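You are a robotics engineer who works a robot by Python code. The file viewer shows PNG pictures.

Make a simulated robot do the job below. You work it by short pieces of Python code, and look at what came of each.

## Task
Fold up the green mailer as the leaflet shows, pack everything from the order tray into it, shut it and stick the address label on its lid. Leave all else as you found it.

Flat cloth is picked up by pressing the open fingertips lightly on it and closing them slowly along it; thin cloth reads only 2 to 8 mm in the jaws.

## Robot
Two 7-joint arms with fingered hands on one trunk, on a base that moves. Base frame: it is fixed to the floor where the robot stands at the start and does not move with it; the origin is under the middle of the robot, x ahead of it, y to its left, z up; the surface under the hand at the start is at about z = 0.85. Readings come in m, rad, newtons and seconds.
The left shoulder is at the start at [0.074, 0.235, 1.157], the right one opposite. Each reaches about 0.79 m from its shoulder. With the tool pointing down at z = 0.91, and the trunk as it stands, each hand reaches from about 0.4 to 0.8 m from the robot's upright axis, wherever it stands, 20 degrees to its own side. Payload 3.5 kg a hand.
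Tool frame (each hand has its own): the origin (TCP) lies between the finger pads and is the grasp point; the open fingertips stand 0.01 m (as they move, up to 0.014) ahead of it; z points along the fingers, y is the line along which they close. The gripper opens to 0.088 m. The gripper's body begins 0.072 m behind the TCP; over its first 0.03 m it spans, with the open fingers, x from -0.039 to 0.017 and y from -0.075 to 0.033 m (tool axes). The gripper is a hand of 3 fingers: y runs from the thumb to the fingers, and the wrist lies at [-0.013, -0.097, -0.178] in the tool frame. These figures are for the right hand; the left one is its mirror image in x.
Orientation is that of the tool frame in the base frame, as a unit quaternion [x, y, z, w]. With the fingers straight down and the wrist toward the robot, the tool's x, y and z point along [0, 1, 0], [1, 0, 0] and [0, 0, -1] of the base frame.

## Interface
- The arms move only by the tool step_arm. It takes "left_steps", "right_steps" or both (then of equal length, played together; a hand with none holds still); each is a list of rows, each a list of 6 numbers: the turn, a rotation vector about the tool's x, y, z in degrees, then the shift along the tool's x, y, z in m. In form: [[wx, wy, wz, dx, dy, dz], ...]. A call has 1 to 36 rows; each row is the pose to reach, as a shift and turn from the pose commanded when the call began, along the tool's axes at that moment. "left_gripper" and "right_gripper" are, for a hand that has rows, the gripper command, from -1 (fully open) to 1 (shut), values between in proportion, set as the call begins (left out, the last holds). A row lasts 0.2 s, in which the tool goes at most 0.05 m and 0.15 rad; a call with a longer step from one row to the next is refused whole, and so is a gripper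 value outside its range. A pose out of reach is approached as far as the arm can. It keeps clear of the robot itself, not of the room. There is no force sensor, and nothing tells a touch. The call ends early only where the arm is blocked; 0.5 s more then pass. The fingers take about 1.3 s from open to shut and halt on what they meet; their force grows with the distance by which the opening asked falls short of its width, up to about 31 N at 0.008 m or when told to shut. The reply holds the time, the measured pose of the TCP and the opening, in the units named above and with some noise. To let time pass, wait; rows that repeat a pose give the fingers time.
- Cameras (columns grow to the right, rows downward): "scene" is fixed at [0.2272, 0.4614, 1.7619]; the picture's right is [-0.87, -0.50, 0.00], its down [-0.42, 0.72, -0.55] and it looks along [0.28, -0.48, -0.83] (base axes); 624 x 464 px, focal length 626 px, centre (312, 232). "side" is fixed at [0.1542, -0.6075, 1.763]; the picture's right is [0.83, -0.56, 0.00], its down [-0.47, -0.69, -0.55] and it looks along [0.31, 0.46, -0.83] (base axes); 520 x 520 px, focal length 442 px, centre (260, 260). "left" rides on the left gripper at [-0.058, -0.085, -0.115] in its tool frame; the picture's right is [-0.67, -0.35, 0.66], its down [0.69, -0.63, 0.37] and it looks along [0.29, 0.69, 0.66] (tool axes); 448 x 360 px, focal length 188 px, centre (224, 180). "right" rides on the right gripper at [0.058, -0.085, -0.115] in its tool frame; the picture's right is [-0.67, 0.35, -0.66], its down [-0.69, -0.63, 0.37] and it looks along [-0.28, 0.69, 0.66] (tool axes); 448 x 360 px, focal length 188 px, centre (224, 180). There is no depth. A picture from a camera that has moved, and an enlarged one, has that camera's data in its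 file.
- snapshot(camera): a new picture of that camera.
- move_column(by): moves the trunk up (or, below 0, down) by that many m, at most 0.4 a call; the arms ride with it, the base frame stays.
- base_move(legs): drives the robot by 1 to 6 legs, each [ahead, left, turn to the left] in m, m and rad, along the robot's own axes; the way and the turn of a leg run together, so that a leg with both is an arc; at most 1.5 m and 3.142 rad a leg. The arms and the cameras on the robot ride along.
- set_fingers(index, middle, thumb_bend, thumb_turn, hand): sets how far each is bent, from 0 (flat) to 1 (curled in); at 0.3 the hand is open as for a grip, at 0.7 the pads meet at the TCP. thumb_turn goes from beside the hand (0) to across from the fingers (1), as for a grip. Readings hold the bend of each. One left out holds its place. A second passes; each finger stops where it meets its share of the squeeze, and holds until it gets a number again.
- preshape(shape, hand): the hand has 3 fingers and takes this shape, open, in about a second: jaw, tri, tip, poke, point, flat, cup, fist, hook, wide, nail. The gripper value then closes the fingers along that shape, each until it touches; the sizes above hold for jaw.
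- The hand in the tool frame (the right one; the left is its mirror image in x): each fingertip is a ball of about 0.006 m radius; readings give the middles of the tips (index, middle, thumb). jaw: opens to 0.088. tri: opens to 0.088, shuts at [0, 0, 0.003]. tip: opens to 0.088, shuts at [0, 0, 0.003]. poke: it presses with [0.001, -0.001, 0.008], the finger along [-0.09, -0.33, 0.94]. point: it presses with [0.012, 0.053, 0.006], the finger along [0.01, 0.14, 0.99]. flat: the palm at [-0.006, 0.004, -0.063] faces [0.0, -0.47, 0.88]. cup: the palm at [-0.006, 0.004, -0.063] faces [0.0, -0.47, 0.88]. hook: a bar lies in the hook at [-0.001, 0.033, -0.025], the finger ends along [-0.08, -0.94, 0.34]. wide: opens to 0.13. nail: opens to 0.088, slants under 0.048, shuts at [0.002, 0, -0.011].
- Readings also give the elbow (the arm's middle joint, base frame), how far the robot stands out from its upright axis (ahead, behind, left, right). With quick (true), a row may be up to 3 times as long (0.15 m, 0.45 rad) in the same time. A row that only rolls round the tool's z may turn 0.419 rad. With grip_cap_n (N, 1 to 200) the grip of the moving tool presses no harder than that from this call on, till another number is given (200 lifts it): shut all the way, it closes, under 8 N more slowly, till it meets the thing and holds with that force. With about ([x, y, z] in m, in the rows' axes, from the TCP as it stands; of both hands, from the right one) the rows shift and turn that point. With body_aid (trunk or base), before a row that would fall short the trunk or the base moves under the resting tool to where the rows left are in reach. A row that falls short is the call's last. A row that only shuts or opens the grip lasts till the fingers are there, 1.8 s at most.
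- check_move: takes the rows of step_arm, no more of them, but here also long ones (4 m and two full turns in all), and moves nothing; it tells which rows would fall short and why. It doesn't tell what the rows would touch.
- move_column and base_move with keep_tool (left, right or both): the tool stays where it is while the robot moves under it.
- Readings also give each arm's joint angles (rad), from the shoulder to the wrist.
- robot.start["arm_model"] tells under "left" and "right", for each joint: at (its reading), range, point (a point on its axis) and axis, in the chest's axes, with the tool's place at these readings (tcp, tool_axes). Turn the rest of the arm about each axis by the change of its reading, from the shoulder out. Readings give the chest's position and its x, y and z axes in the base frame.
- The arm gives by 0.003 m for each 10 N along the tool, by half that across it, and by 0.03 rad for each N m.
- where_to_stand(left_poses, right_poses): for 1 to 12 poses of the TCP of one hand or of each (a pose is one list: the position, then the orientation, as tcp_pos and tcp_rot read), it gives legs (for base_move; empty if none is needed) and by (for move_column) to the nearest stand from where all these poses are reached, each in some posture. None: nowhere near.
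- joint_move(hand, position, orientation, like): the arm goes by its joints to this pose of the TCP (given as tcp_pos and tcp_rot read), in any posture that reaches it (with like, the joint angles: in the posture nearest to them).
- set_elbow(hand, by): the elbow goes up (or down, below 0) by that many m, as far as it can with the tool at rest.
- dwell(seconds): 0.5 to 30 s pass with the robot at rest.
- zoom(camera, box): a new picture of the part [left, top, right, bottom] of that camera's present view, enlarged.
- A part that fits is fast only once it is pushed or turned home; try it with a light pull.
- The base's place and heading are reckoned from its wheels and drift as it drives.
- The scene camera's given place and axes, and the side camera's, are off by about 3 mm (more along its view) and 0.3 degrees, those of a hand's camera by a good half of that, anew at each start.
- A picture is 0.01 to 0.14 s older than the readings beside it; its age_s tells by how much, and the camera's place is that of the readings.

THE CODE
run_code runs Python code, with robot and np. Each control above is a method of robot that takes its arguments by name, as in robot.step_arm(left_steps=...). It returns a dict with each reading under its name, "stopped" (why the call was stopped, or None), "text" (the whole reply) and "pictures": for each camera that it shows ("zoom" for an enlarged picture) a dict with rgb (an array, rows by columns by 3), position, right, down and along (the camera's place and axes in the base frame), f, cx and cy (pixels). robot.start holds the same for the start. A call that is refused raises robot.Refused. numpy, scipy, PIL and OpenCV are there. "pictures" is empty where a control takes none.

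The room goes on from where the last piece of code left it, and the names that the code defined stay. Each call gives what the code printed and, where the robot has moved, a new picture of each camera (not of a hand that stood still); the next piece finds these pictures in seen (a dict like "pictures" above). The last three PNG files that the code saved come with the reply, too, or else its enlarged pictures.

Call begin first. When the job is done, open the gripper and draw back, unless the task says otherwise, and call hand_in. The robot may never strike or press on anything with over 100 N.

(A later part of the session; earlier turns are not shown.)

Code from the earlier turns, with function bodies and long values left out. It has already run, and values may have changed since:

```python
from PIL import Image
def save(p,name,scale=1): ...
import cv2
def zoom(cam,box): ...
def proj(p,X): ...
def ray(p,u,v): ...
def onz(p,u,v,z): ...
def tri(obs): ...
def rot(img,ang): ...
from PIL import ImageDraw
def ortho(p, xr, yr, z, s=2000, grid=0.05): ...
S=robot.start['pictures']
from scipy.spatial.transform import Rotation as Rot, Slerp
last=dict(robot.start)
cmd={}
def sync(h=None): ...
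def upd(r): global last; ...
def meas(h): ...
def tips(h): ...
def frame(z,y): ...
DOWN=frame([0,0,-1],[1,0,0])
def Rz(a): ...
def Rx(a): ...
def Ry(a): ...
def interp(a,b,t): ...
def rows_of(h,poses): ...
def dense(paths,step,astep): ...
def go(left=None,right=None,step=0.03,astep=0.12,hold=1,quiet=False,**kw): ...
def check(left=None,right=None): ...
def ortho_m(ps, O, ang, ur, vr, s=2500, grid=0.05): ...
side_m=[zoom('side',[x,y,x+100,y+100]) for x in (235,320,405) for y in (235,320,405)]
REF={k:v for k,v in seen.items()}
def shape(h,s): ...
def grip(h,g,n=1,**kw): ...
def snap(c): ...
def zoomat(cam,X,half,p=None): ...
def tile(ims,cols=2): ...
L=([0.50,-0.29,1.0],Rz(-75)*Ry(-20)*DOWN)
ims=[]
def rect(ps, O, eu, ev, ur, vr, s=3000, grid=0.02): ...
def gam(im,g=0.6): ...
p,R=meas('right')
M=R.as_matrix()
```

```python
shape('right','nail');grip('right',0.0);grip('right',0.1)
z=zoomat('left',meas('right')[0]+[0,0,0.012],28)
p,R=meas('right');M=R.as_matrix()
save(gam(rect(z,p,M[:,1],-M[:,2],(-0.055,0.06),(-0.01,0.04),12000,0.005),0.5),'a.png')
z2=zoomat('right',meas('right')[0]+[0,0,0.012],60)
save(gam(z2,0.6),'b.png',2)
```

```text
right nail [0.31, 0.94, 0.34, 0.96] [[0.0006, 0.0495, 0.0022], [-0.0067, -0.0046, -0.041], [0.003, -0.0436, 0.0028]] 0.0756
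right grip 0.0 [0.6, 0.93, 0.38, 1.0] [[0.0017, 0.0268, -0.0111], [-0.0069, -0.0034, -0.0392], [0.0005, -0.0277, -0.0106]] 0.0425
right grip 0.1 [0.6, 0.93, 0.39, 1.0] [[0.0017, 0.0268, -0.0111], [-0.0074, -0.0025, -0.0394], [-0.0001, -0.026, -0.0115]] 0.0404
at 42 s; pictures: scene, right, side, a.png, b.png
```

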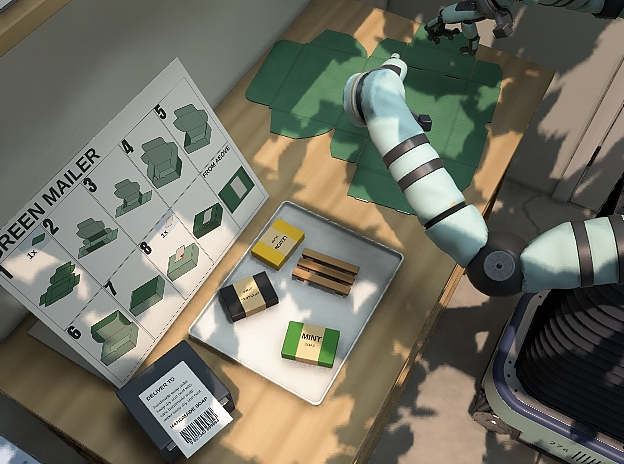

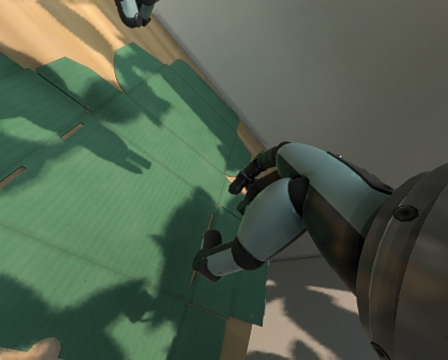

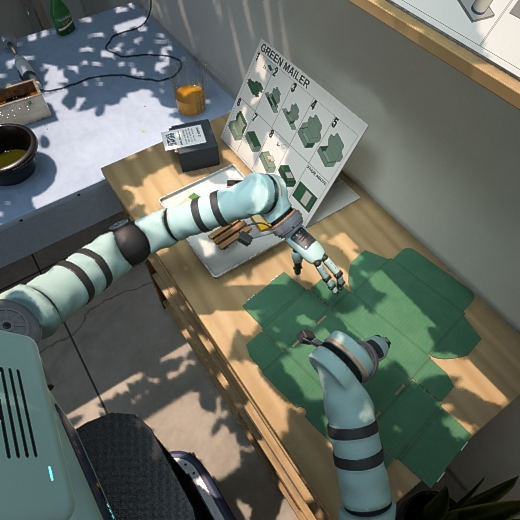

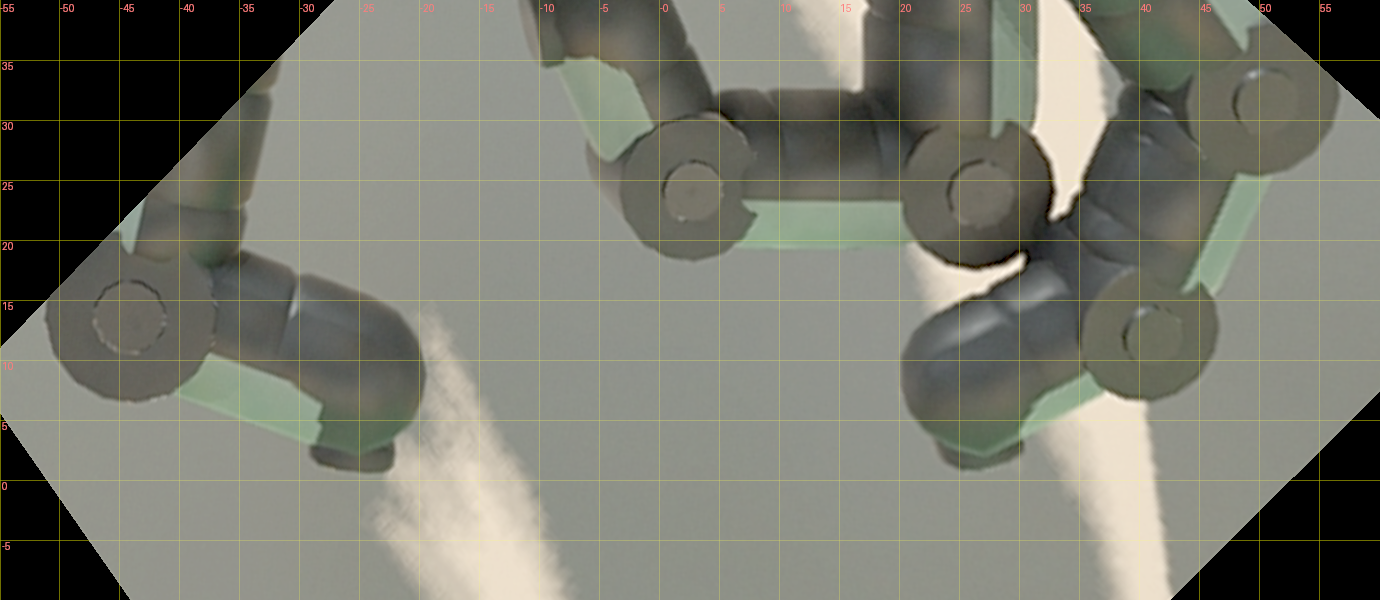

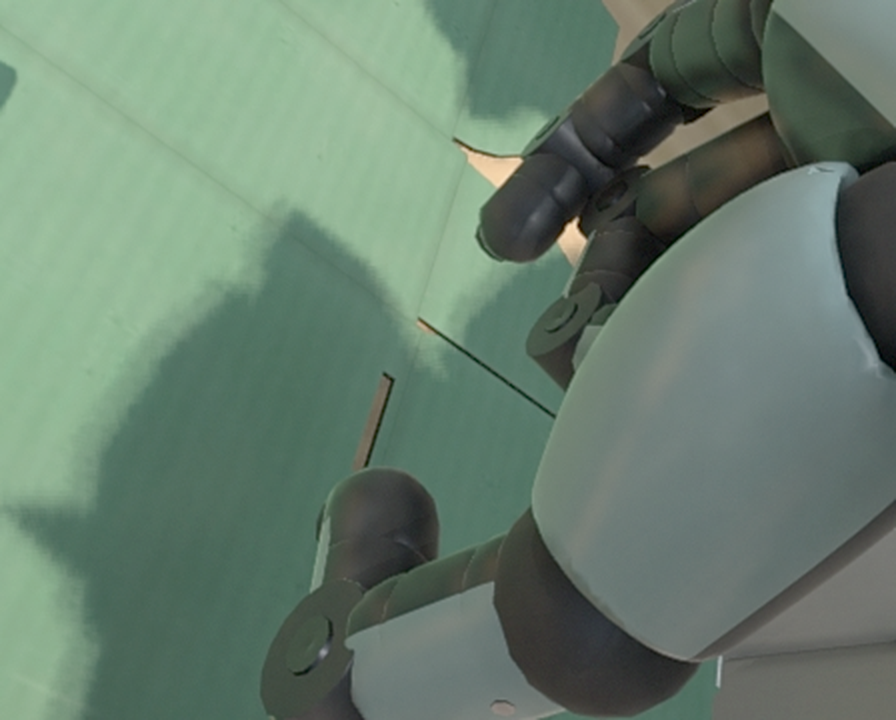

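```python
def build(sc=1.0):
    A,B,Hh=0.0743,0.116,0.0692
    P={}
    def add(n,par,hp,ax,poly): P[n]=dict(par=par,hp=np.array([*hp,0.])*sc,ax=np.array([*ax,0.]),poly=np.array([[*q,0.] for q in poly])*sc)
    add('base',None,(0,0),(1,0),[(-A,-B),(A,-B),(A,B),(-A,B)])
    W=0.113
    add('front','base',(-A,0),(0,1),[(-A,W),(-A-Hh,W),(-A-Hh,0.011),(-A-Hh+0.008,0.008),(-A-Hh+0.011,0),(-A-Hh+0.008,-0.008),(-A-Hh,-0.011),(-A-Hh,-W),(-A,-W)])
    add('back','base',(A,0),(0,-1),[(A,W),(A+Hh,W),(A+Hh,-W),(A,-W)])
    L0=A+Hh;L1=L0+0.1452;WL=0.1046
    add('lid','back',(L0,0),(0,-1),[(L0,WL),(L1,WL),(L1,-WL),(L0,-WL)])
    tk=[(L1,0.100),(L1+0.041,0.100),(L1+0.052,0.097),(L1+0.060,0.089),(L1+0.063,0.078)]
    add('tuck','lid',(L1,0),(0,-1),tk+[(a,-b) for a,b in tk[::-1]])
    for s,n in((1,'L'),(-1,'R')):
        ear=[(0.003,W),(0.003,0.179),(0.007,0.1826),(0.051,0.1826),(0.064,0.157),(0.067,W)]
        add('fe'+n,'front',(0,s*W),(s,0),[(-A-a,s*b) for a,b in ear])
        add('be'+n,'back',(0,s*W),(s,0),[(A+a,s*b) for a,b in ear])
        df=[(957,584),(980,580),(1005,567),(1030,547),(1055,517),(1080,478),(1105,432),(1105,297),(957,245)]
        add('d'+n,'lid',(0,s*WL),(s,0),[((950-y-1)/2500,s*(x-694.5)/2500) for x,y in df])
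        S1=B+0.0696;S2=S1+0.006;S3=S2+0.0674
        add('s'+n,'base',(0,s*B),(s,0),[(-0.0755,s*B),(-0.0755,s*S1),(0.0755,s*S1),(0.0755,s*B)])
        add('p'+n,'s'+n,(0,s*S1),(s,0),[(-0.072,s*S1),(-0.072,s*S2),(0.072,s*S2),(0.072,s*S1)])
        add('i'+n,'p'+n,(0,s*S2),(s,0),[(-0.072,s*S2),(-0.0685,s*S3),(-0.053,s*S3),(-0.051,s*(S3+.003)),(-0.027,s*(S3+.003)),(-0.025,s*S3),(0.025,s*S3),(0.027,s*(S3+.003)),(0.051,s*(S3+.003)),(0.053,s*S3),(0.0685,s*S3),(0.072,s*S2)])
        for k,u in enumerate((-0.039,0.039)):
            add('slot%d%s'%(k,n),'base',(0,0),(1,0),[(u-0.0155,s*0.107),(u+0.0155,s*0.107),(u+0.0155,s*0.1115),(u-0.0155,s*0.1115)])
    return P
PAN=build()
box=dict(x=0.497,y=-0.435,z=0.852,yaw=9.2)
ang={}
def T_of(n,b=None,a=None):
    b=b or box;a=ang if a is None else a
    p=PAN[n]
    if p['par'] is None: return Rz(b['yaw'])*Ry(b.get('pitch',0))*Rx(b.get('roll',0)),np.array([b['x'],b['y'],b['z']])
    R0,t0=T_of(p['par'],b,a);R=Rot.from_rotvec(p['ax']*np.radians(a.get(n,0)))
    return R0*R,t0+R0.apply(p['hp']-R.apply(p['hp']))
def PT(n,q,b=None,a=None):
    R,t=T_of(n,b,a);q=np.array(q,float)
    if q.shape[-1]==2:q=np.concatenate([q,np.zeros(q.shape[:-1]+(1,))],-1)
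    return R.apply(q)+t
def overlay(p,scale=2,names=None,g=0.8,pts=None,col=(255,0,255,170)):
    im=Image.fromarray(gam(p,g));im=im.resize((int(im.width*scale),int(im.height*scale)),Image.LANCZOS);d=ImageDraw.Draw(im,'RGBA')
    for n in (PAN if names is None else names):
        X=PT(n,PAN[n]['poly'])
        if ((X-np.array(p['position']))@np.array(p['along'])).min()<0.01: continue
        uv=proj(p,X)*scale;d.line([tuple(q) for q in uv]+[tuple(uv[0])],fill=col,width=1)
    for X in (pts if pts is not None else []):
        u,v=proj(p,X)*scale;d.ellipse([u-3,v-3,u+3,v+3],outline=(255,0,0,255))
    return np.array(im)
shape('right','jaw')
go(right=([0.45,-0.58,1.03],Rz(25)*Ry(15)*DOWN),left=([0.45,-0.28,1.03],Rz(-25)*Ry(15)*DOWN))
a=snap('left');b=snap('right')
save(overlay(a,3),'a.png');save(overlay(b,3),'b.png')
```

```text
right jaw [0.32, 0.35, 0.31, 0.97] [[0.0037, 0.0484, 0.0013], [-0.009, 0.0446, 0.0045], [0.0013, -0.0495, 0.0022]] 0.0788
left at [ 0.4507 -0.2792  1.0298] err mm [ 0.7  0.8 -0.2] ang 0.4 w 0.0876
right at [ 0.4464 -0.5793  1.0304] err mm [-3.6  0.7  0.4] ang 0.3 w 0.0803
at 46 s; pictures: scene, right, left, side, a.png, b.png
```

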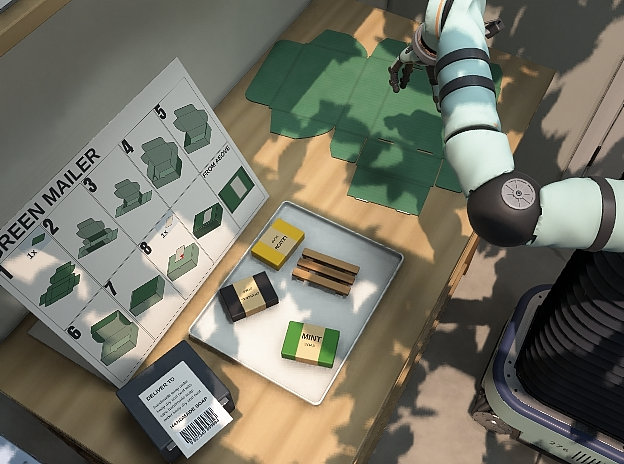

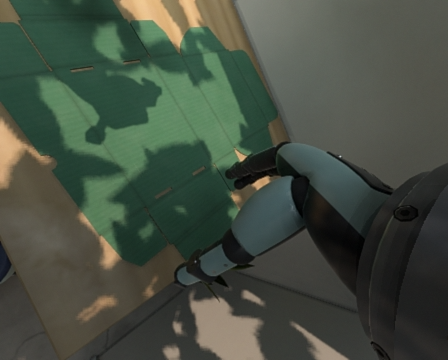

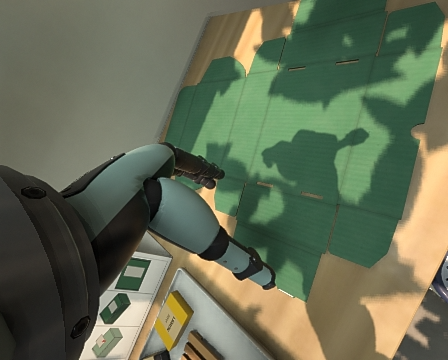

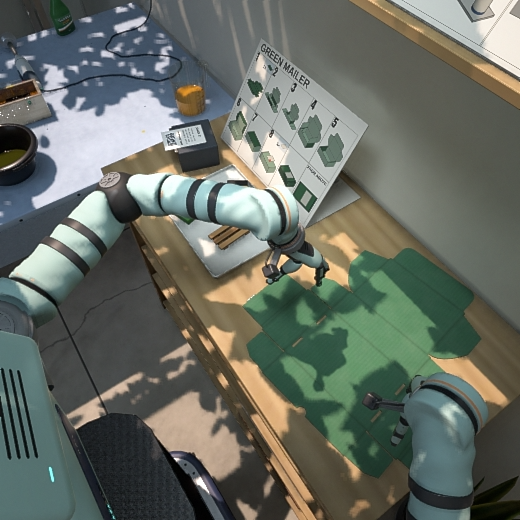

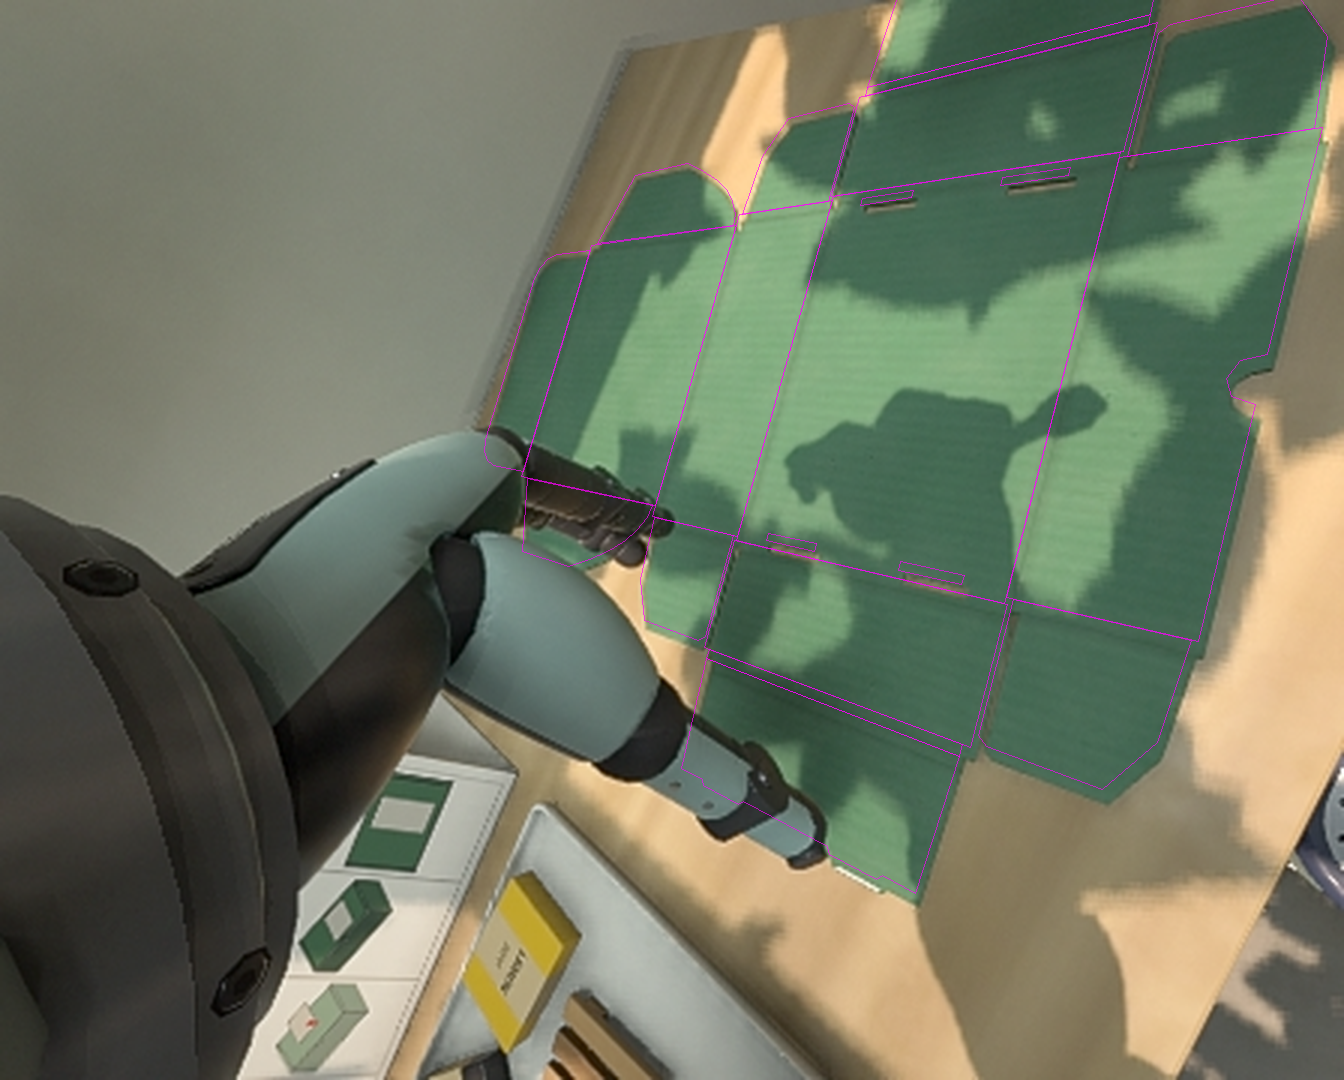

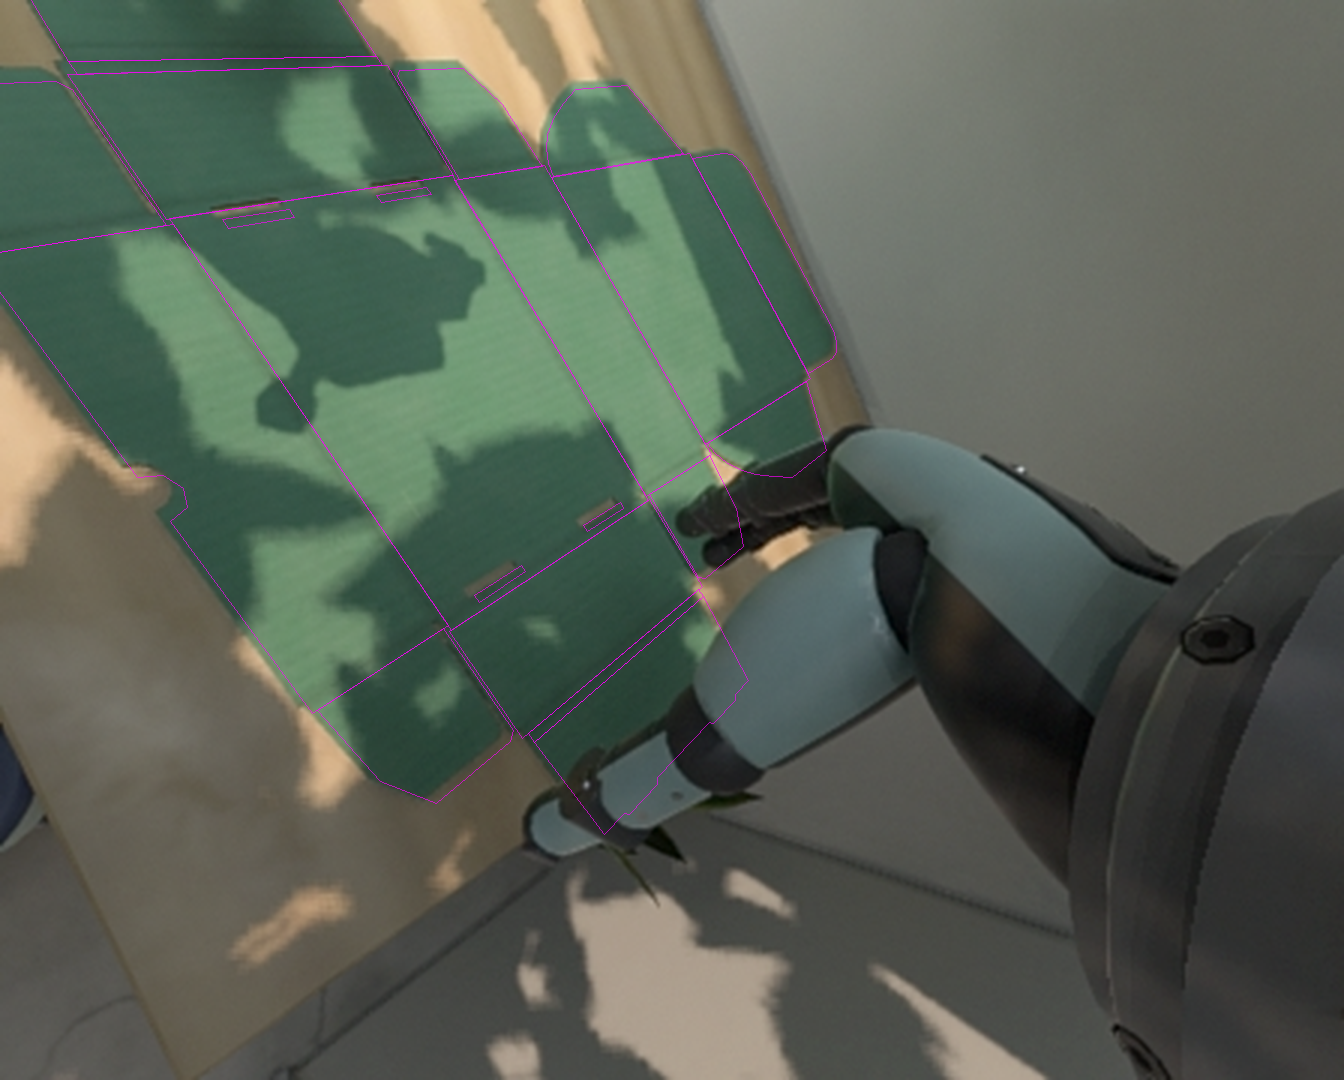

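```python
from scipy.optimize import least_squares
from scipy.ndimage import map_coordinates
views=[]
def take(cams=('left','right')):
    r=upd(robot.dwell(seconds=0.5))
    for h in cams:
        p,R=meas(h);print(h,'err',np.round((p-cmd[h][0])*1000,1),np.round(np.degrees((R*cmd[h][1].inv()).as_rotvec()),2))
        views.append((h,snap(h)))
take()
go(right=([0.50,-0.56,0.95],Rz(50)*Ry(10)*DOWN),left=([0.50,-0.28,0.95],Rz(-50)*Ry(10)*DOWN));take()
go(right=([0.40,-0.55,0.93],Rz(0)*Ry(10)*DOWN),left=([0.40,-0.28,0.93],Rz(0)*Ry(10)*DOWN));take()
go(right=([0.60,-0.55,0.97],Rz(10)*Ry(0)*DOWN),left=([0.58,-0.27,0.97],Rz(-10)*Ry(0)*DOWN));take()
views+= [('scene',REF['scene']),('side',REF['side']),('scene',S['scene'])]+[('side',p) for p in side_m]
```

```text
left err [ 0.7  0.6 -0.2] [-0.16  0.26  0.23]
right err [-3.6  0.6  0.3] [ 0.18  0.09 -0.32]
left at [ 0.5004 -0.2803  0.9496] err mm [ 0.4 -0.3 -0.4] ang 0.5 w 0.0876
right at [ 0.4988 -0.5599  0.9492] err mm [-1.2  0.1 -0.8] ang 0.5 w 0.0803
left err [ 0.6 -0.3 -0.3] [-0.37  0.37  0.08]
right err [-1.1  0.2 -0.8] [-0.28 -0.03 -0.38]
left at [ 0.3994 -0.2806  0.9313] err mm [-0.6 -0.6  1.3] ang 0.3 w 0.0876
right at [ 0.3976 -0.549   0.9302] err mm [-2.4  1.   0.2] ang 0.4 w 0.0803
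left err [-1.  -0.3  0.9] [-0.07  0.14  0.09]
right err [-2.5  0.9  0.4] [-0.09  0.3  -0.07]
left at [ 0.5824 -0.2692  0.9698] err mm [ 2.4  0.8 -0.2] ang 0.3 w 0.0876
right at [ 0.597  -0.5521  0.9698] err mm [-3.  -2.1 -0.2] ang 0.2 w 0.0803
left err [ 2.5  0.7 -0.2] [-0.25 -0.06  0.18]
right err [-2.1 -2.  -1.1] [-0.01  0.16 -0.18]
at 62 s; pictures: scene, right, left, side
```

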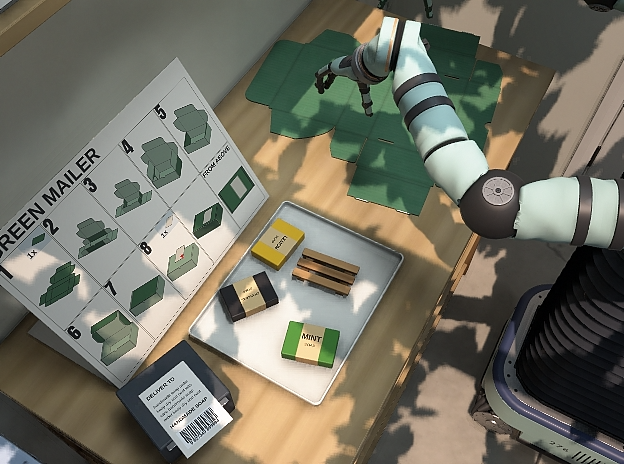

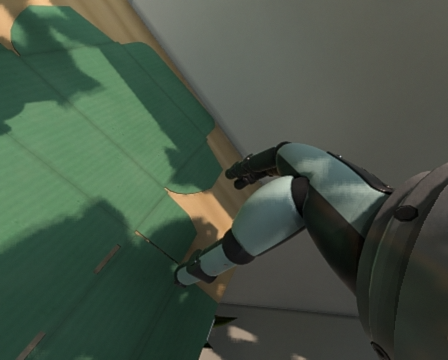

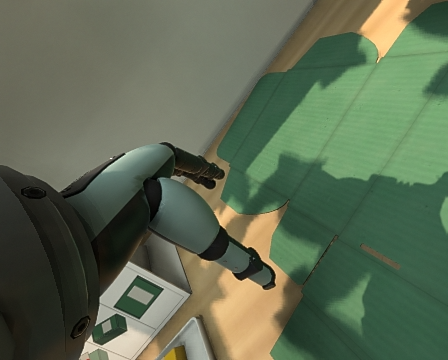

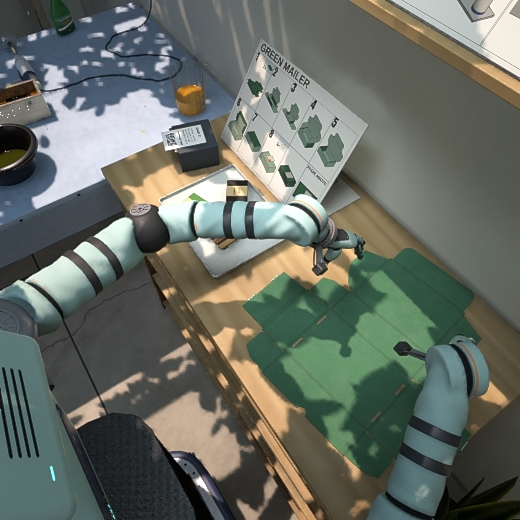

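```python
CAL={k:np.zeros(6) for k in ('left','right','scene','side')}
def fix(c,p,v=None):
    v=CAL[c] if v is None else v
    M=np.stack([p['right'],p['down'],p['along']],1).astype(float)
    U,_,Vt=np.linalg.svd(M);M=U@Vt
    M2=M@Rot.from_rotvec(v[3:]).as_matrix()
    return {**p,'position':np.array(p['position'])+M@v[:3],'right':M2[:,0],'down':M2[:,1],'along':M2[:,2],'cal':True}
def outline_samples(names=None,d=0.008):
    out=[]
    for n,p in PAN.items():
        if n.startswith('slot') or n=='base' or (names is not None and n not in names): continue
        Q=p['poly'];c=Q.mean(0)
        for i in range(len(Q)):
            a,b=Q[i],Q[(i+1)%len(Q)];Ln=np.linalg.norm(b-a)
            if Ln<0.012: continue
            t=(b-a)/Ln;nn=np.array([t[1],-t[0],0]);
            if nn@((a+b)/2-c)<0: nn=-nn
            for s in np.arange(0.005,Ln-0.004,d):
                q=a+t*s;o=q+nn*0.007
                if any(cv2.pointPolygonTest(m['poly'][:,:2].astype(np.float32),(float(o[0]),float(o[1])),False)>=0 for m in PAN.values()): continue
                if n[0]=='i' and abs(nn[1])>0.9 and 0.02<abs(q[0])<0.058: continue
                out.append((n,q,t,nn))
    return out
TH=0.003
def sil(p,smp,b=None,a=None):
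    # silhouette points and image normals
    X=np.zeros((len(smp),3));Tn=X.copy();N=X.copy();Z=X.copy()
    names=np.array([s[0] for s in smp])
    q=np.array([s[1] for s in smp]);t=np.array([s[2] for s in smp]);nn=np.array([s[3] for s in smp])
    for n in set(names):
        m=names==n;R,tt=T_of(n,b,a);X[m]=R.apply(q[m])+tt;Tn[m]=R.apply(t[m]);N[m]=R.apply(nn[m]);Z[m]=R.apply([0,0,1.])
    u0=proj(p,X);ut=proj(p,X+Tn*1e-3)-u0;un=proj(p,X+N*1e-3)-u0
    nrm=np.stack([ut[:,1],-ut[:,0]],1);nrm/=np.linalg.norm(nrm,axis=1)[:,None];nrm*=np.sign((nrm*un).sum(1))[:,None]
    u1=proj(p,X+Z*TH/2);u2=proj(p,X-Z*TH/2)
    return np.where(((u1-u2)*nrm).sum(1)[:,None]>0,u1,u2),nrm,((X-np.array(p['position']))@np.array(p['along']))
def find_edges(p,smp,rng):
    im=p['rgb'].astype(float)
    ch=np.log(im[...,0]+8)-np.log(im[...,1]+8)
    u,nrm,dep=sil(p,smp);idx=[];pts=[]
    h,w=ch.shape
    for i in range(len(u)):
        if dep[i]<0.03: continue
        r=max(3,rng*p['f']/dep[i]);s=np.arange(-r-3,r+3,0.25);P=u[i]+s[:,None]*nrm[i]
        if P.min()<1 or P[:,0].max()>w-2 or P[:,1].max()>h-2: continue
        v=map_coordinates(ch,[P[:,1]-.5,P[:,0]-.5],order=1);rr=map_coordinates(im[...,0],[P[:,1]-.5,P[:,0]-.5],order=1)
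        if v[:6].mean()>-0.25 or v[-6:].min()<0.08: continue
        k=np.where(v<-0.08)[0].max()
        if k>len(s)-10 or k<10: continue
        lo=rr[k-10:k-5].mean();hi=rr[k+6:k+10].mean()
        if hi-lo<15: continue
        seg=rr[k-6:k+9];j=np.where(seg<(lo+hi)/2)[0]
        if len(j)==0: continue
        idx.append(i);pts.append(P[k-6+j.max()]+0.125*nrm[i])
    return np.array(idx,int),np.array(pts)
SM=outline_samples()
box.update(x=0.494,y=-0.430,z=0.852)
sc=1.0
for it,rng in enumerate((0.012,0.005,0.004)):
    obs=[]
    for c,p in views:
        i,q=find_edges(fix(c,p),SM,rng)
        if len(i)>3: obs.append((c,p,[SM[k] for k in i],q))
    def res(x):
        b=dict(x=x[0],y=x[1],z=x[2],yaw=x[3]);out=[]
        cal={k:x[5+6*j:11+6*j] for j,k in enumerate(CAL)}
        for c,p,sm,q in obs:
            sm2=[(n,qq*x[4],t,nn) for n,qq,t,nn in sm]
            u,nrm,dep=sil(fix(c,p,cal[c]),sm2,b,{})
            out.append(((u-q)*nrm).sum(1)*dep/p['f']/0.001/3)
        for k in CAL:
            sg=[0.002]*3+[0.003]*3 if k in('left','right') else [0.007]*3+[0.008]*3
            out.append(cal[k]/sg)
        return np.concatenate(out)
    x0=np.r_[box['x'],box['y'],box['z'],box['yaw'],sc,np.concatenate(list(CAL.values()))]
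    o=least_squares(res,x0,loss='soft_l1',f_scale=0.5,x_scale=np.r_[.001,.001,.001,.2,.005,[.001]*24],max_nfev=15)
    x=o.x;box.update(x=x[0],y=x[1],z=x[2],yaw=x[3]);sc=x[4]
    for j,k in enumerate(CAL): CAL[k]=x[5+6*j:11+6*j]
    print(box,sc,'rms mm',3*np.sqrt(np.mean(o.fun[:-24]**2)),'med',3*np.median(abs(o.fun[:-24])),len(o.fun))
print(CAL,[(c,len(q)) for c,p,s,q in obs])
```

```text
{'x': np.float64(0.49072242514903097), 'y': np.float64(-0.42939128326781084), 'z': np.float64(0.8474040710272027), 'yaw': np.float64(9.190001162856166)} 0.9977935804454824 rms mm 0.845075889886914 med 0.377605961503234 991
{'x': np.float64(0.49054018000110866), 'y': np.float64(-0.42926056105559307), 'z': np.float64(0.8467656727084045), 'yaw': np.float64(9.18750548785098)} 0.9988843240522933 rms mm 0.6800762967749759 med 0.39572944719149383 1071
{'x': np.float64(0.4905837335367319), 'y': np.float64(-0.42933980311147396), 'z': np.float64(0.8468324190021171), 'yaw': np.float64(9.192809777941545)} 0.9989098984724971 rms mm 0.681274141867394 med 0.40729004071368596 1086
{'left': array([ 0.0009,  0.0004,  0.001 , -0.0046,  0.0032, -0.0018]), 'right': array([-0.0048,  0.0021,  0.002 ,  0.0024, -0.0005, -0.0006]), 'scene': array([-0.    , -0.0005, -0.0083, -0.0008, -0.0024,  0.0055]), 'side': array([-0.0041,  0.0016,  0.0046,  0.0004, -0.0038,  0.0017])} [('left', 88), ('right', 80), ('left', 71), ('right', 71), ('left', 50), ('right', 41), ('left', 74), ('right', 59), ('scene', 136), ('side', 129), ('scene', 141), ('side', 8), ('side', 19), ('side', 33), ('side', 10), ('side', 21), ('side', 24), ('side', 7)]
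at 62 s; pictures: none, as the robot has not moved
```

```python
def cs(c): return fix(c,snap(c))
def cz(c,X,half):
    p=cs(c);return fix(c,zoomat(c,X,half,p))
def B(u,v,w=0):  # box frame -> world ; w above the base's mid-plane
    return PT('base',[u,v,w])
def probe(h,zs,show=True):
    for z in zs:
        p=cmd[h][0].copy();p[2]=z
        go(**{h:(p,None)},quiet=True,hold=1)
        m=meas(h)[0];print('cmd %.4f meas %.4f'%(z,m[2]),'err',np.round((m-p)*1000,1),'tips z',tips(h)[:,2],np.array(last[h+'_fingertips'])[:,1],last[h+'_bend'])
go(right=([0.45,-0.60,0.98],Rz(20)*Ry(10)*DOWN),left=(B(0,0.06,0.05),Rz(-30)*DOWN))
probe('left',[0.870,0.864,0.861,0.859,0.857,0.855,0.853])
```

```text
left at [ 0.4818 -0.3705  0.8986] err mm [ 0.8 -0.4  1.8] ang 0.4 w 0.0876
right at [ 0.4477 -0.5994  0.9796] err mm [-2.3  0.6 -0.4] ang 0.3 w 0.0803
cmd 0.8700 meas 0.8698 err [ 0.9  1.  -0.2] tips z [0.8679 0.8662 0.8688] [ 0.049   0.0507 -0.0502] [0.3, 0.3, 0.3, 0.97]
cmd 0.8640 meas 0.8660 err [-0.7 -0.2  2. ] tips z [0.8642 0.8625 0.8649] [ 0.049   0.0507 -0.0502] [0.3, 0.3, 0.3, 0.97]
cmd 0.8610 meas 0.8622 err [-1.   0.9  1.2] tips z [0.8604 0.8587 0.8611] [ 0.049   0.0507 -0.0502] [0.3, 0.3, 0.3, 0.97]
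cmd 0.8590 meas 0.8617 err [-1.   0.5  2.7] tips z [0.8602 0.8587 0.8603] [ 0.049   0.0498 -0.0502] [0.3, 0.3, 0.3, 0.97]
cmd 0.8570 meas 0.8618 err [-0.7  0.5  4.8] tips z [0.8605 0.8595 0.8602] [ 0.049   0.0491 -0.0502] [0.3, 0.3, 0.3, 0.97]
cmd 0.8550 meas 0.8619 err [0.3 2.1 6.9] tips z [0.861  0.8595 0.8599] [ 0.049   0.0495 -0.0502] [0.3, 0.3, 0.3, 0.97]
cmd 0.8530 meas 0.8614 err [-0.1 -1.   8.4] tips z [0.8607 0.8592 0.8592] [ 0.049   0.0495 -0.0502] [0.3, 0.3, 0.3, 0.97]
at 73 s; pictures: scene, right, left, side
```

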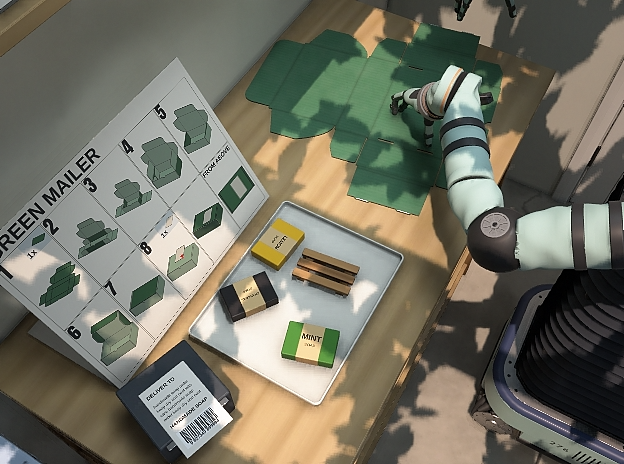

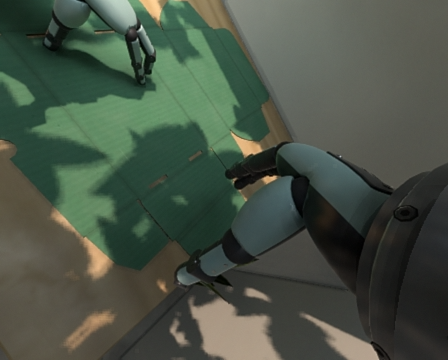

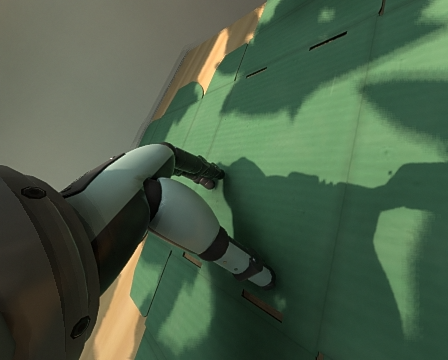

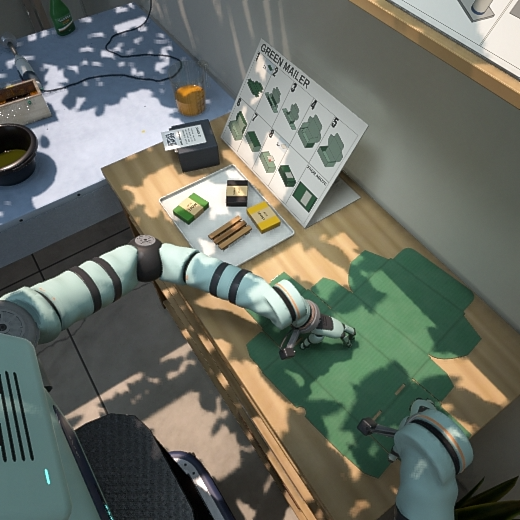

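```python
p=cmd['left'][0].copy();p[2]=0.858;go(left=(p,None))
views.append(('right',snap('right')));views.append(('left',snap('left')))
box['z']=0.8515
for it,rng in enumerate((0.010,0.004)):
    obs=[]
    for c,p in views:
        i,q=find_edges(fix(c,p),SM,rng)
        if len(i)>3: obs.append((c,p,[SM[k] for k in i],q))
    res2=lambda x: np.r_[res(x),(x[2]-0.8515)/0.00003]
    x0=np.r_[box['x'],box['y'],box['z'],box['yaw'],sc,np.concatenate(list(CAL.values()))]
    o=least_squares(res2,x0,loss='soft_l1',f_scale=0.5,x_scale=np.r_[.001,.001,.001,.2,.005,[.001]*24],max_nfev=15)
    x=o.x;box.update(x=x[0],y=x[1],z=x[2],yaw=x[3]);sc=x[4]
    for j,k in enumerate(CAL): CAL[k]=x[5+6*j:11+6*j]
    print(box,sc,'rms mm',3*np.sqrt(np.mean(o.fun[:-25]**2)),'med',3*np.median(abs(o.fun[:-25])),len(o.fun))
print(CAL)
z=cz('right',meas('left')[0],50);save(overlay(z,2.5,pts=tips('left')),'b.png')
save(ortho(fix('side',REF['side']),(0.2,0.9),(-0.75,0.15),0.85,1400),'a.png')
```

```text
left at [ 0.4809 -0.371   0.8619] err mm [-0.1 -0.9  3.9] ang 0.7 w 0.088
{'x': np.float64(0.4907767273790476), 'y': np.float64(-0.42893740589166424), 'z': np.float64(0.8514993459239301), 'yaw': np.float64(9.194138468560679)} 0.9950099229082331 rms mm 0.7445907312947316 med 0.39946128712006107 1098
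{'x': np.float64(0.49066171750805815), 'y': np.float64(-0.4295549012929556), 'z': np.float64(0.8514989991039625), 'yaw': np.float64(9.227166024436219)} 0.9936059101551631 rms mm 0.7432348097864695 med 0.38981644234249113 1188
{'left': array([-0.0006, -0.0011, -0.0011, -0.0038,  0.0025, -0.0029]), 'right': array([-0.0026,  0.0009, -0.0002,  0.0035, -0.0007, -0.0011]), 'scene': array([ 0.0014, -0.0041, -0.0053, -0.0004, -0.0024,  0.0052]), 'side': array([-0.0027,  0.0009,  0.0055,  0.001 , -0.0041,  0.0011])}
at 80 s; pictures: scene, side, b.png, a.png
```

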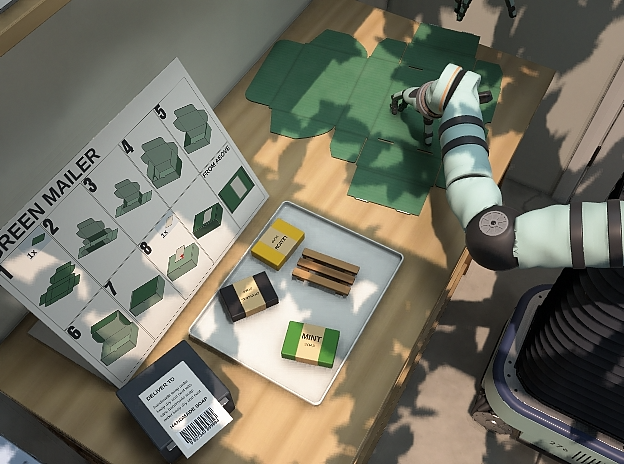

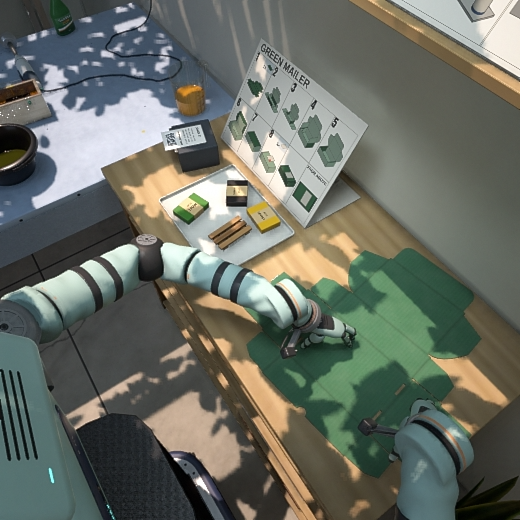

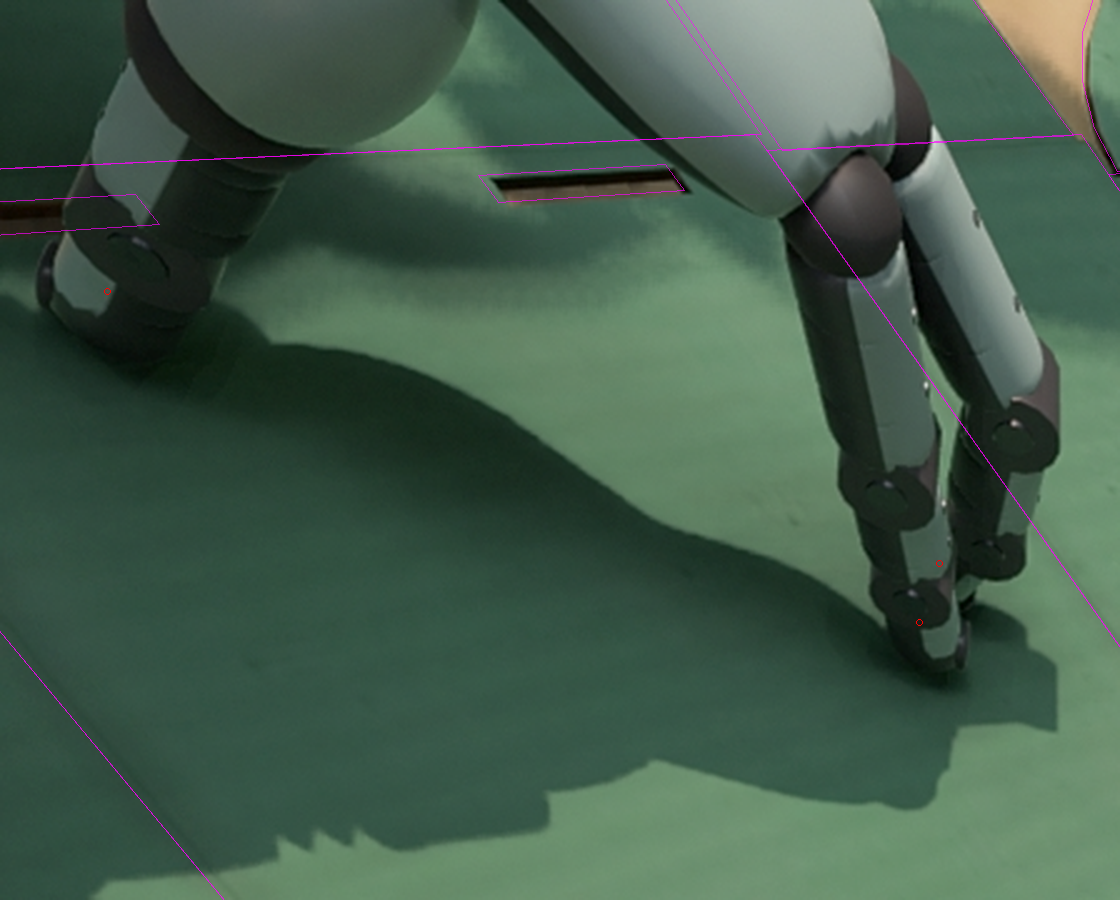

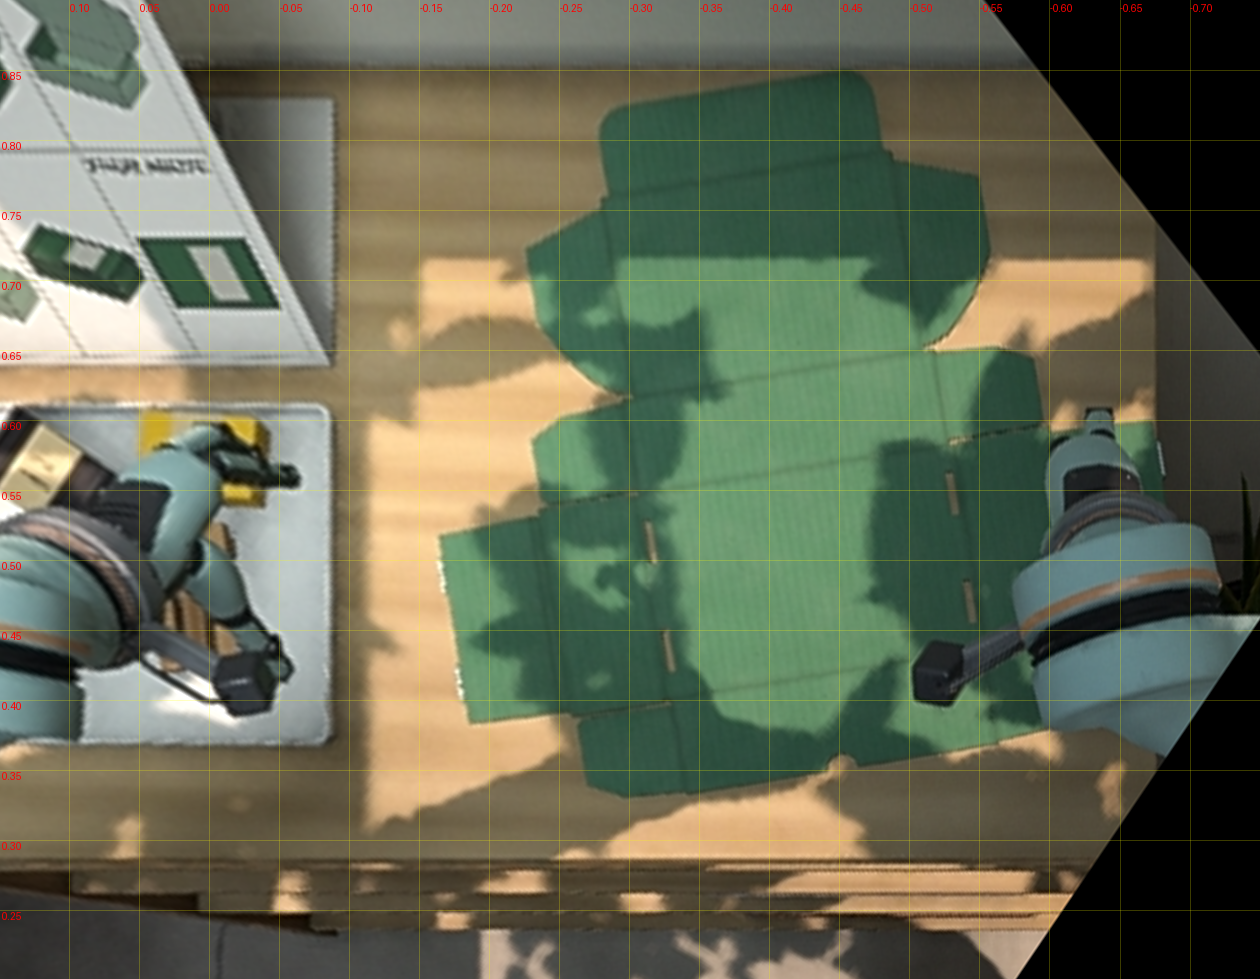

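```python
PAN=build(0.9936);SM=outline_samples()
A_=0.0743*0.9936;B_=0.116*0.9936;H_=0.0692*0.9936
shape('right','nail');grip('right',0.0)
def fingers(h,**kw):
    r=upd(robot.set_fingers(hand=h,**kw));print(h,last[h+'_bend'],last[h+'_fingertips'])
fingers('right',index=0.05)
def tipw(h,k): return np.array(last[h+'_fingertips'][k])
def at(X,R,off): return (np.array(X)-R.apply(off),R)
Rr=Rz(box['yaw'])*DOWN
th=tipw('right',2)
X=B(-A_-H_-0.018,-0.06,0.04)
print(check(right=at(X,Rr,th)))
go(right=[at(X+[0,0,0.05],Rr,th),at(X,Rr,th)])
z0=0.858-(-th[2]*-1)
zt=lambda z: z+th[2]
probe('right',[zt(0.866),zt(0.861),zt(0.859),zt(0.857),zt(0.855)])
save(overlay(cz('right',tips('right')[2],45),2),'a.png')
```

```text
right nail [0.31, 0.9, 0.35, 0.97] [[0.0002, 0.0493, 0.0016], [-0.0085, -0.0038, -0.0355], [0.0002, -0.0501, 0.0011]] 0.0809
right grip 0.0 [0.57, 0.93, 0.38, 1.0] [[0.0001, 0.0276, -0.0105], [-0.0086, -0.0021, -0.0395], [0.0, -0.0276, -0.0105]] 0.0432
right [0.23, 0.93, 0.38, 1.0] [[0.0067, 0.0613, -0.0087], [-0.0073, -0.0033, -0.0387], [0.0001, -0.0291, -0.0112]]
every row is in reach
right fingertips at the last pose, as now bent (base frame): [[0.428, -0.492, 0.888], [0.367, -0.517, 0.919], [0.34, -0.513, 0.891]]
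right at [ 0.3701 -0.5083  0.8808] err mm [-0.4  1.7  0.5] ang 0.5 w 0.0913
cmd 0.8548 meas 0.8549 err [-1.2  1.2  0.1] tips z [0.8698 0.8936 0.8661] [ 0.077  -0.0033 -0.0291] [0.04, 0.93, 0.38, 1.0]
cmd 0.8498 meas 0.8504 err [-0.7  0.7  0.6] tips z [0.8654 0.8891 0.8616] [ 0.077  -0.0033 -0.0291] [0.04, 0.93, 0.38, 1.0]
cmd 0.8478 meas 0.8487 err [-1.3  1.1  0.9] tips z [0.8636 0.8874 0.8599] [ 0.077  -0.0033 -0.0291] [0.04, 0.93, 0.38, 1.0]
cmd 0.8458 meas 0.8481 err [-1.4  1.6  2.3] tips z [0.8631 0.8868 0.8593] [ 0.077  -0.0033 -0.0291] [0.04, 0.93, 0.38, 1.0]
cmd 0.8438 meas 0.8466 err [-1.4  1.7  2.8] tips z [0.8615 0.8853 0.8578] [ 0.077  -0.0033 -0.0291] [0.04, 0.93, 0.38, 1.0]
at 91 s; pictures: scene, right, side, a.png
```

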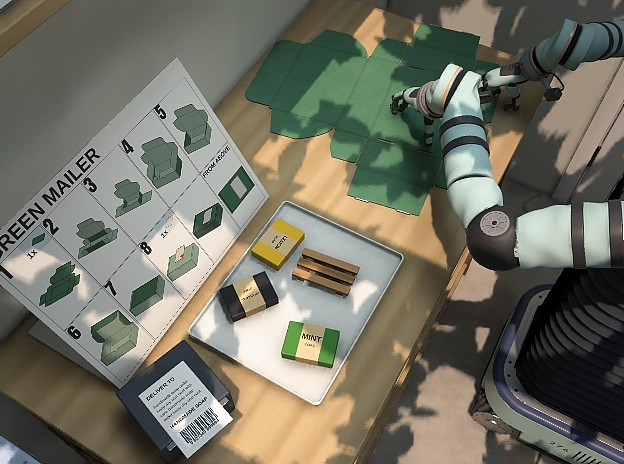

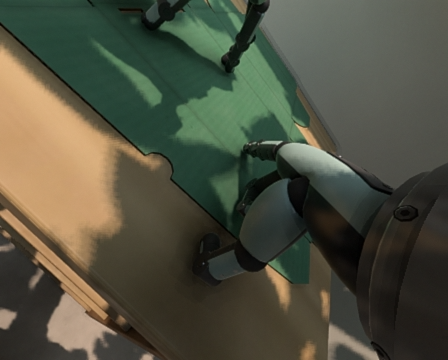

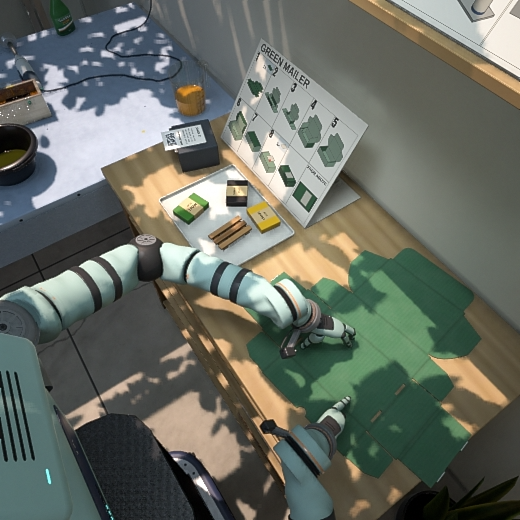

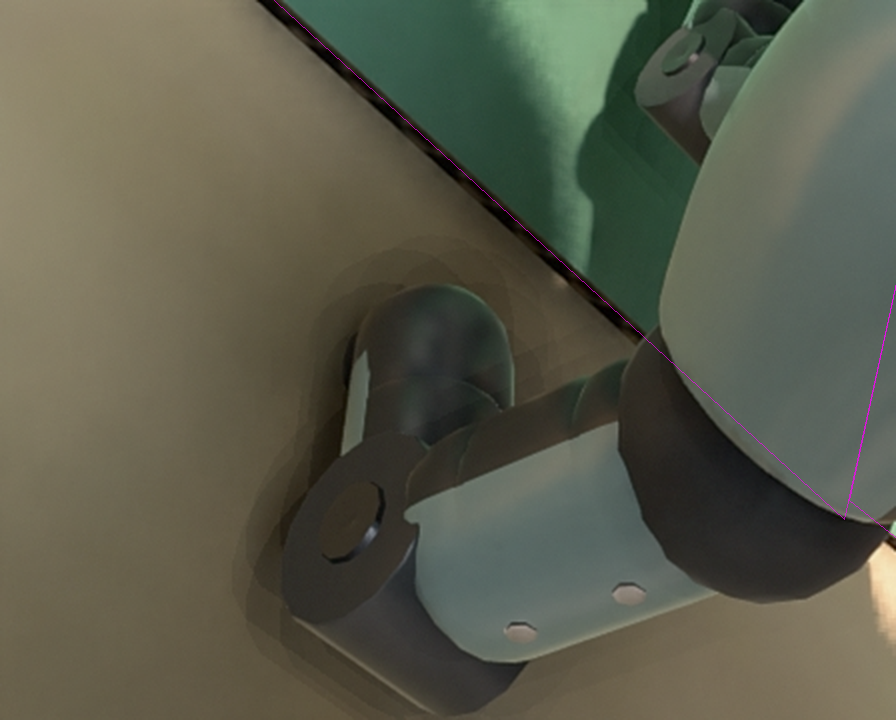

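```python
def Binv(X): 
    R,t=T_of('base');return R.inv().apply(np.array(X)-t)
def rel(h,d,R=None,**kw):
    return go(**{h:(cmd[h][0]+np.array(d),None if R is None else R*cmd[h][1])},**kw)
def bd(u,v,w=0): return Rz(box['yaw']).apply([u,v,w])
rel('right',[0,0,0.0015],quiet=True)
ims=[]
for d in (0.011,0.003,0.003,0.002):
    rel('right',bd(d,0),step=0.004)
    print(Binv(tips('right')[2]),last['right_fingertips'][2])
    ims.append(overlay(cz('right',tips('right')[2],35),1.4))
save(tile(ims),'a.png')
```

```text
right at [ 0.3788 -0.5057  0.8463] err mm [-2.6  2.5  1. ] ang 0.5 w 0.0907
[-0.1517 -0.0569  0.006 ] [0.0001, -0.0291, -0.0112]
right at [ 0.3837 -0.5072  0.8462] err mm [-0.6  0.5  0.9] ang 0.5 w 0.0912
[-0.1471 -0.0591  0.0059] [0.0001, -0.0291, -0.0112]
right at [ 0.3856 -0.5062  0.8459] err mm [-1.7  1.   0.6] ang 0.2 w 0.0917
[-0.1463 -0.059   0.0052] [-0.0003, -0.0303, -0.0108]
right at [ 0.3859 -0.5056  0.8471] err mm [-3.4  1.3  1.8] ang 0.2 w 0.092
[-0.1459 -0.0585  0.0064] [-0.0003, -0.0303, -0.0108]
at 95 s; pictures: scene, right, side, a.png
```

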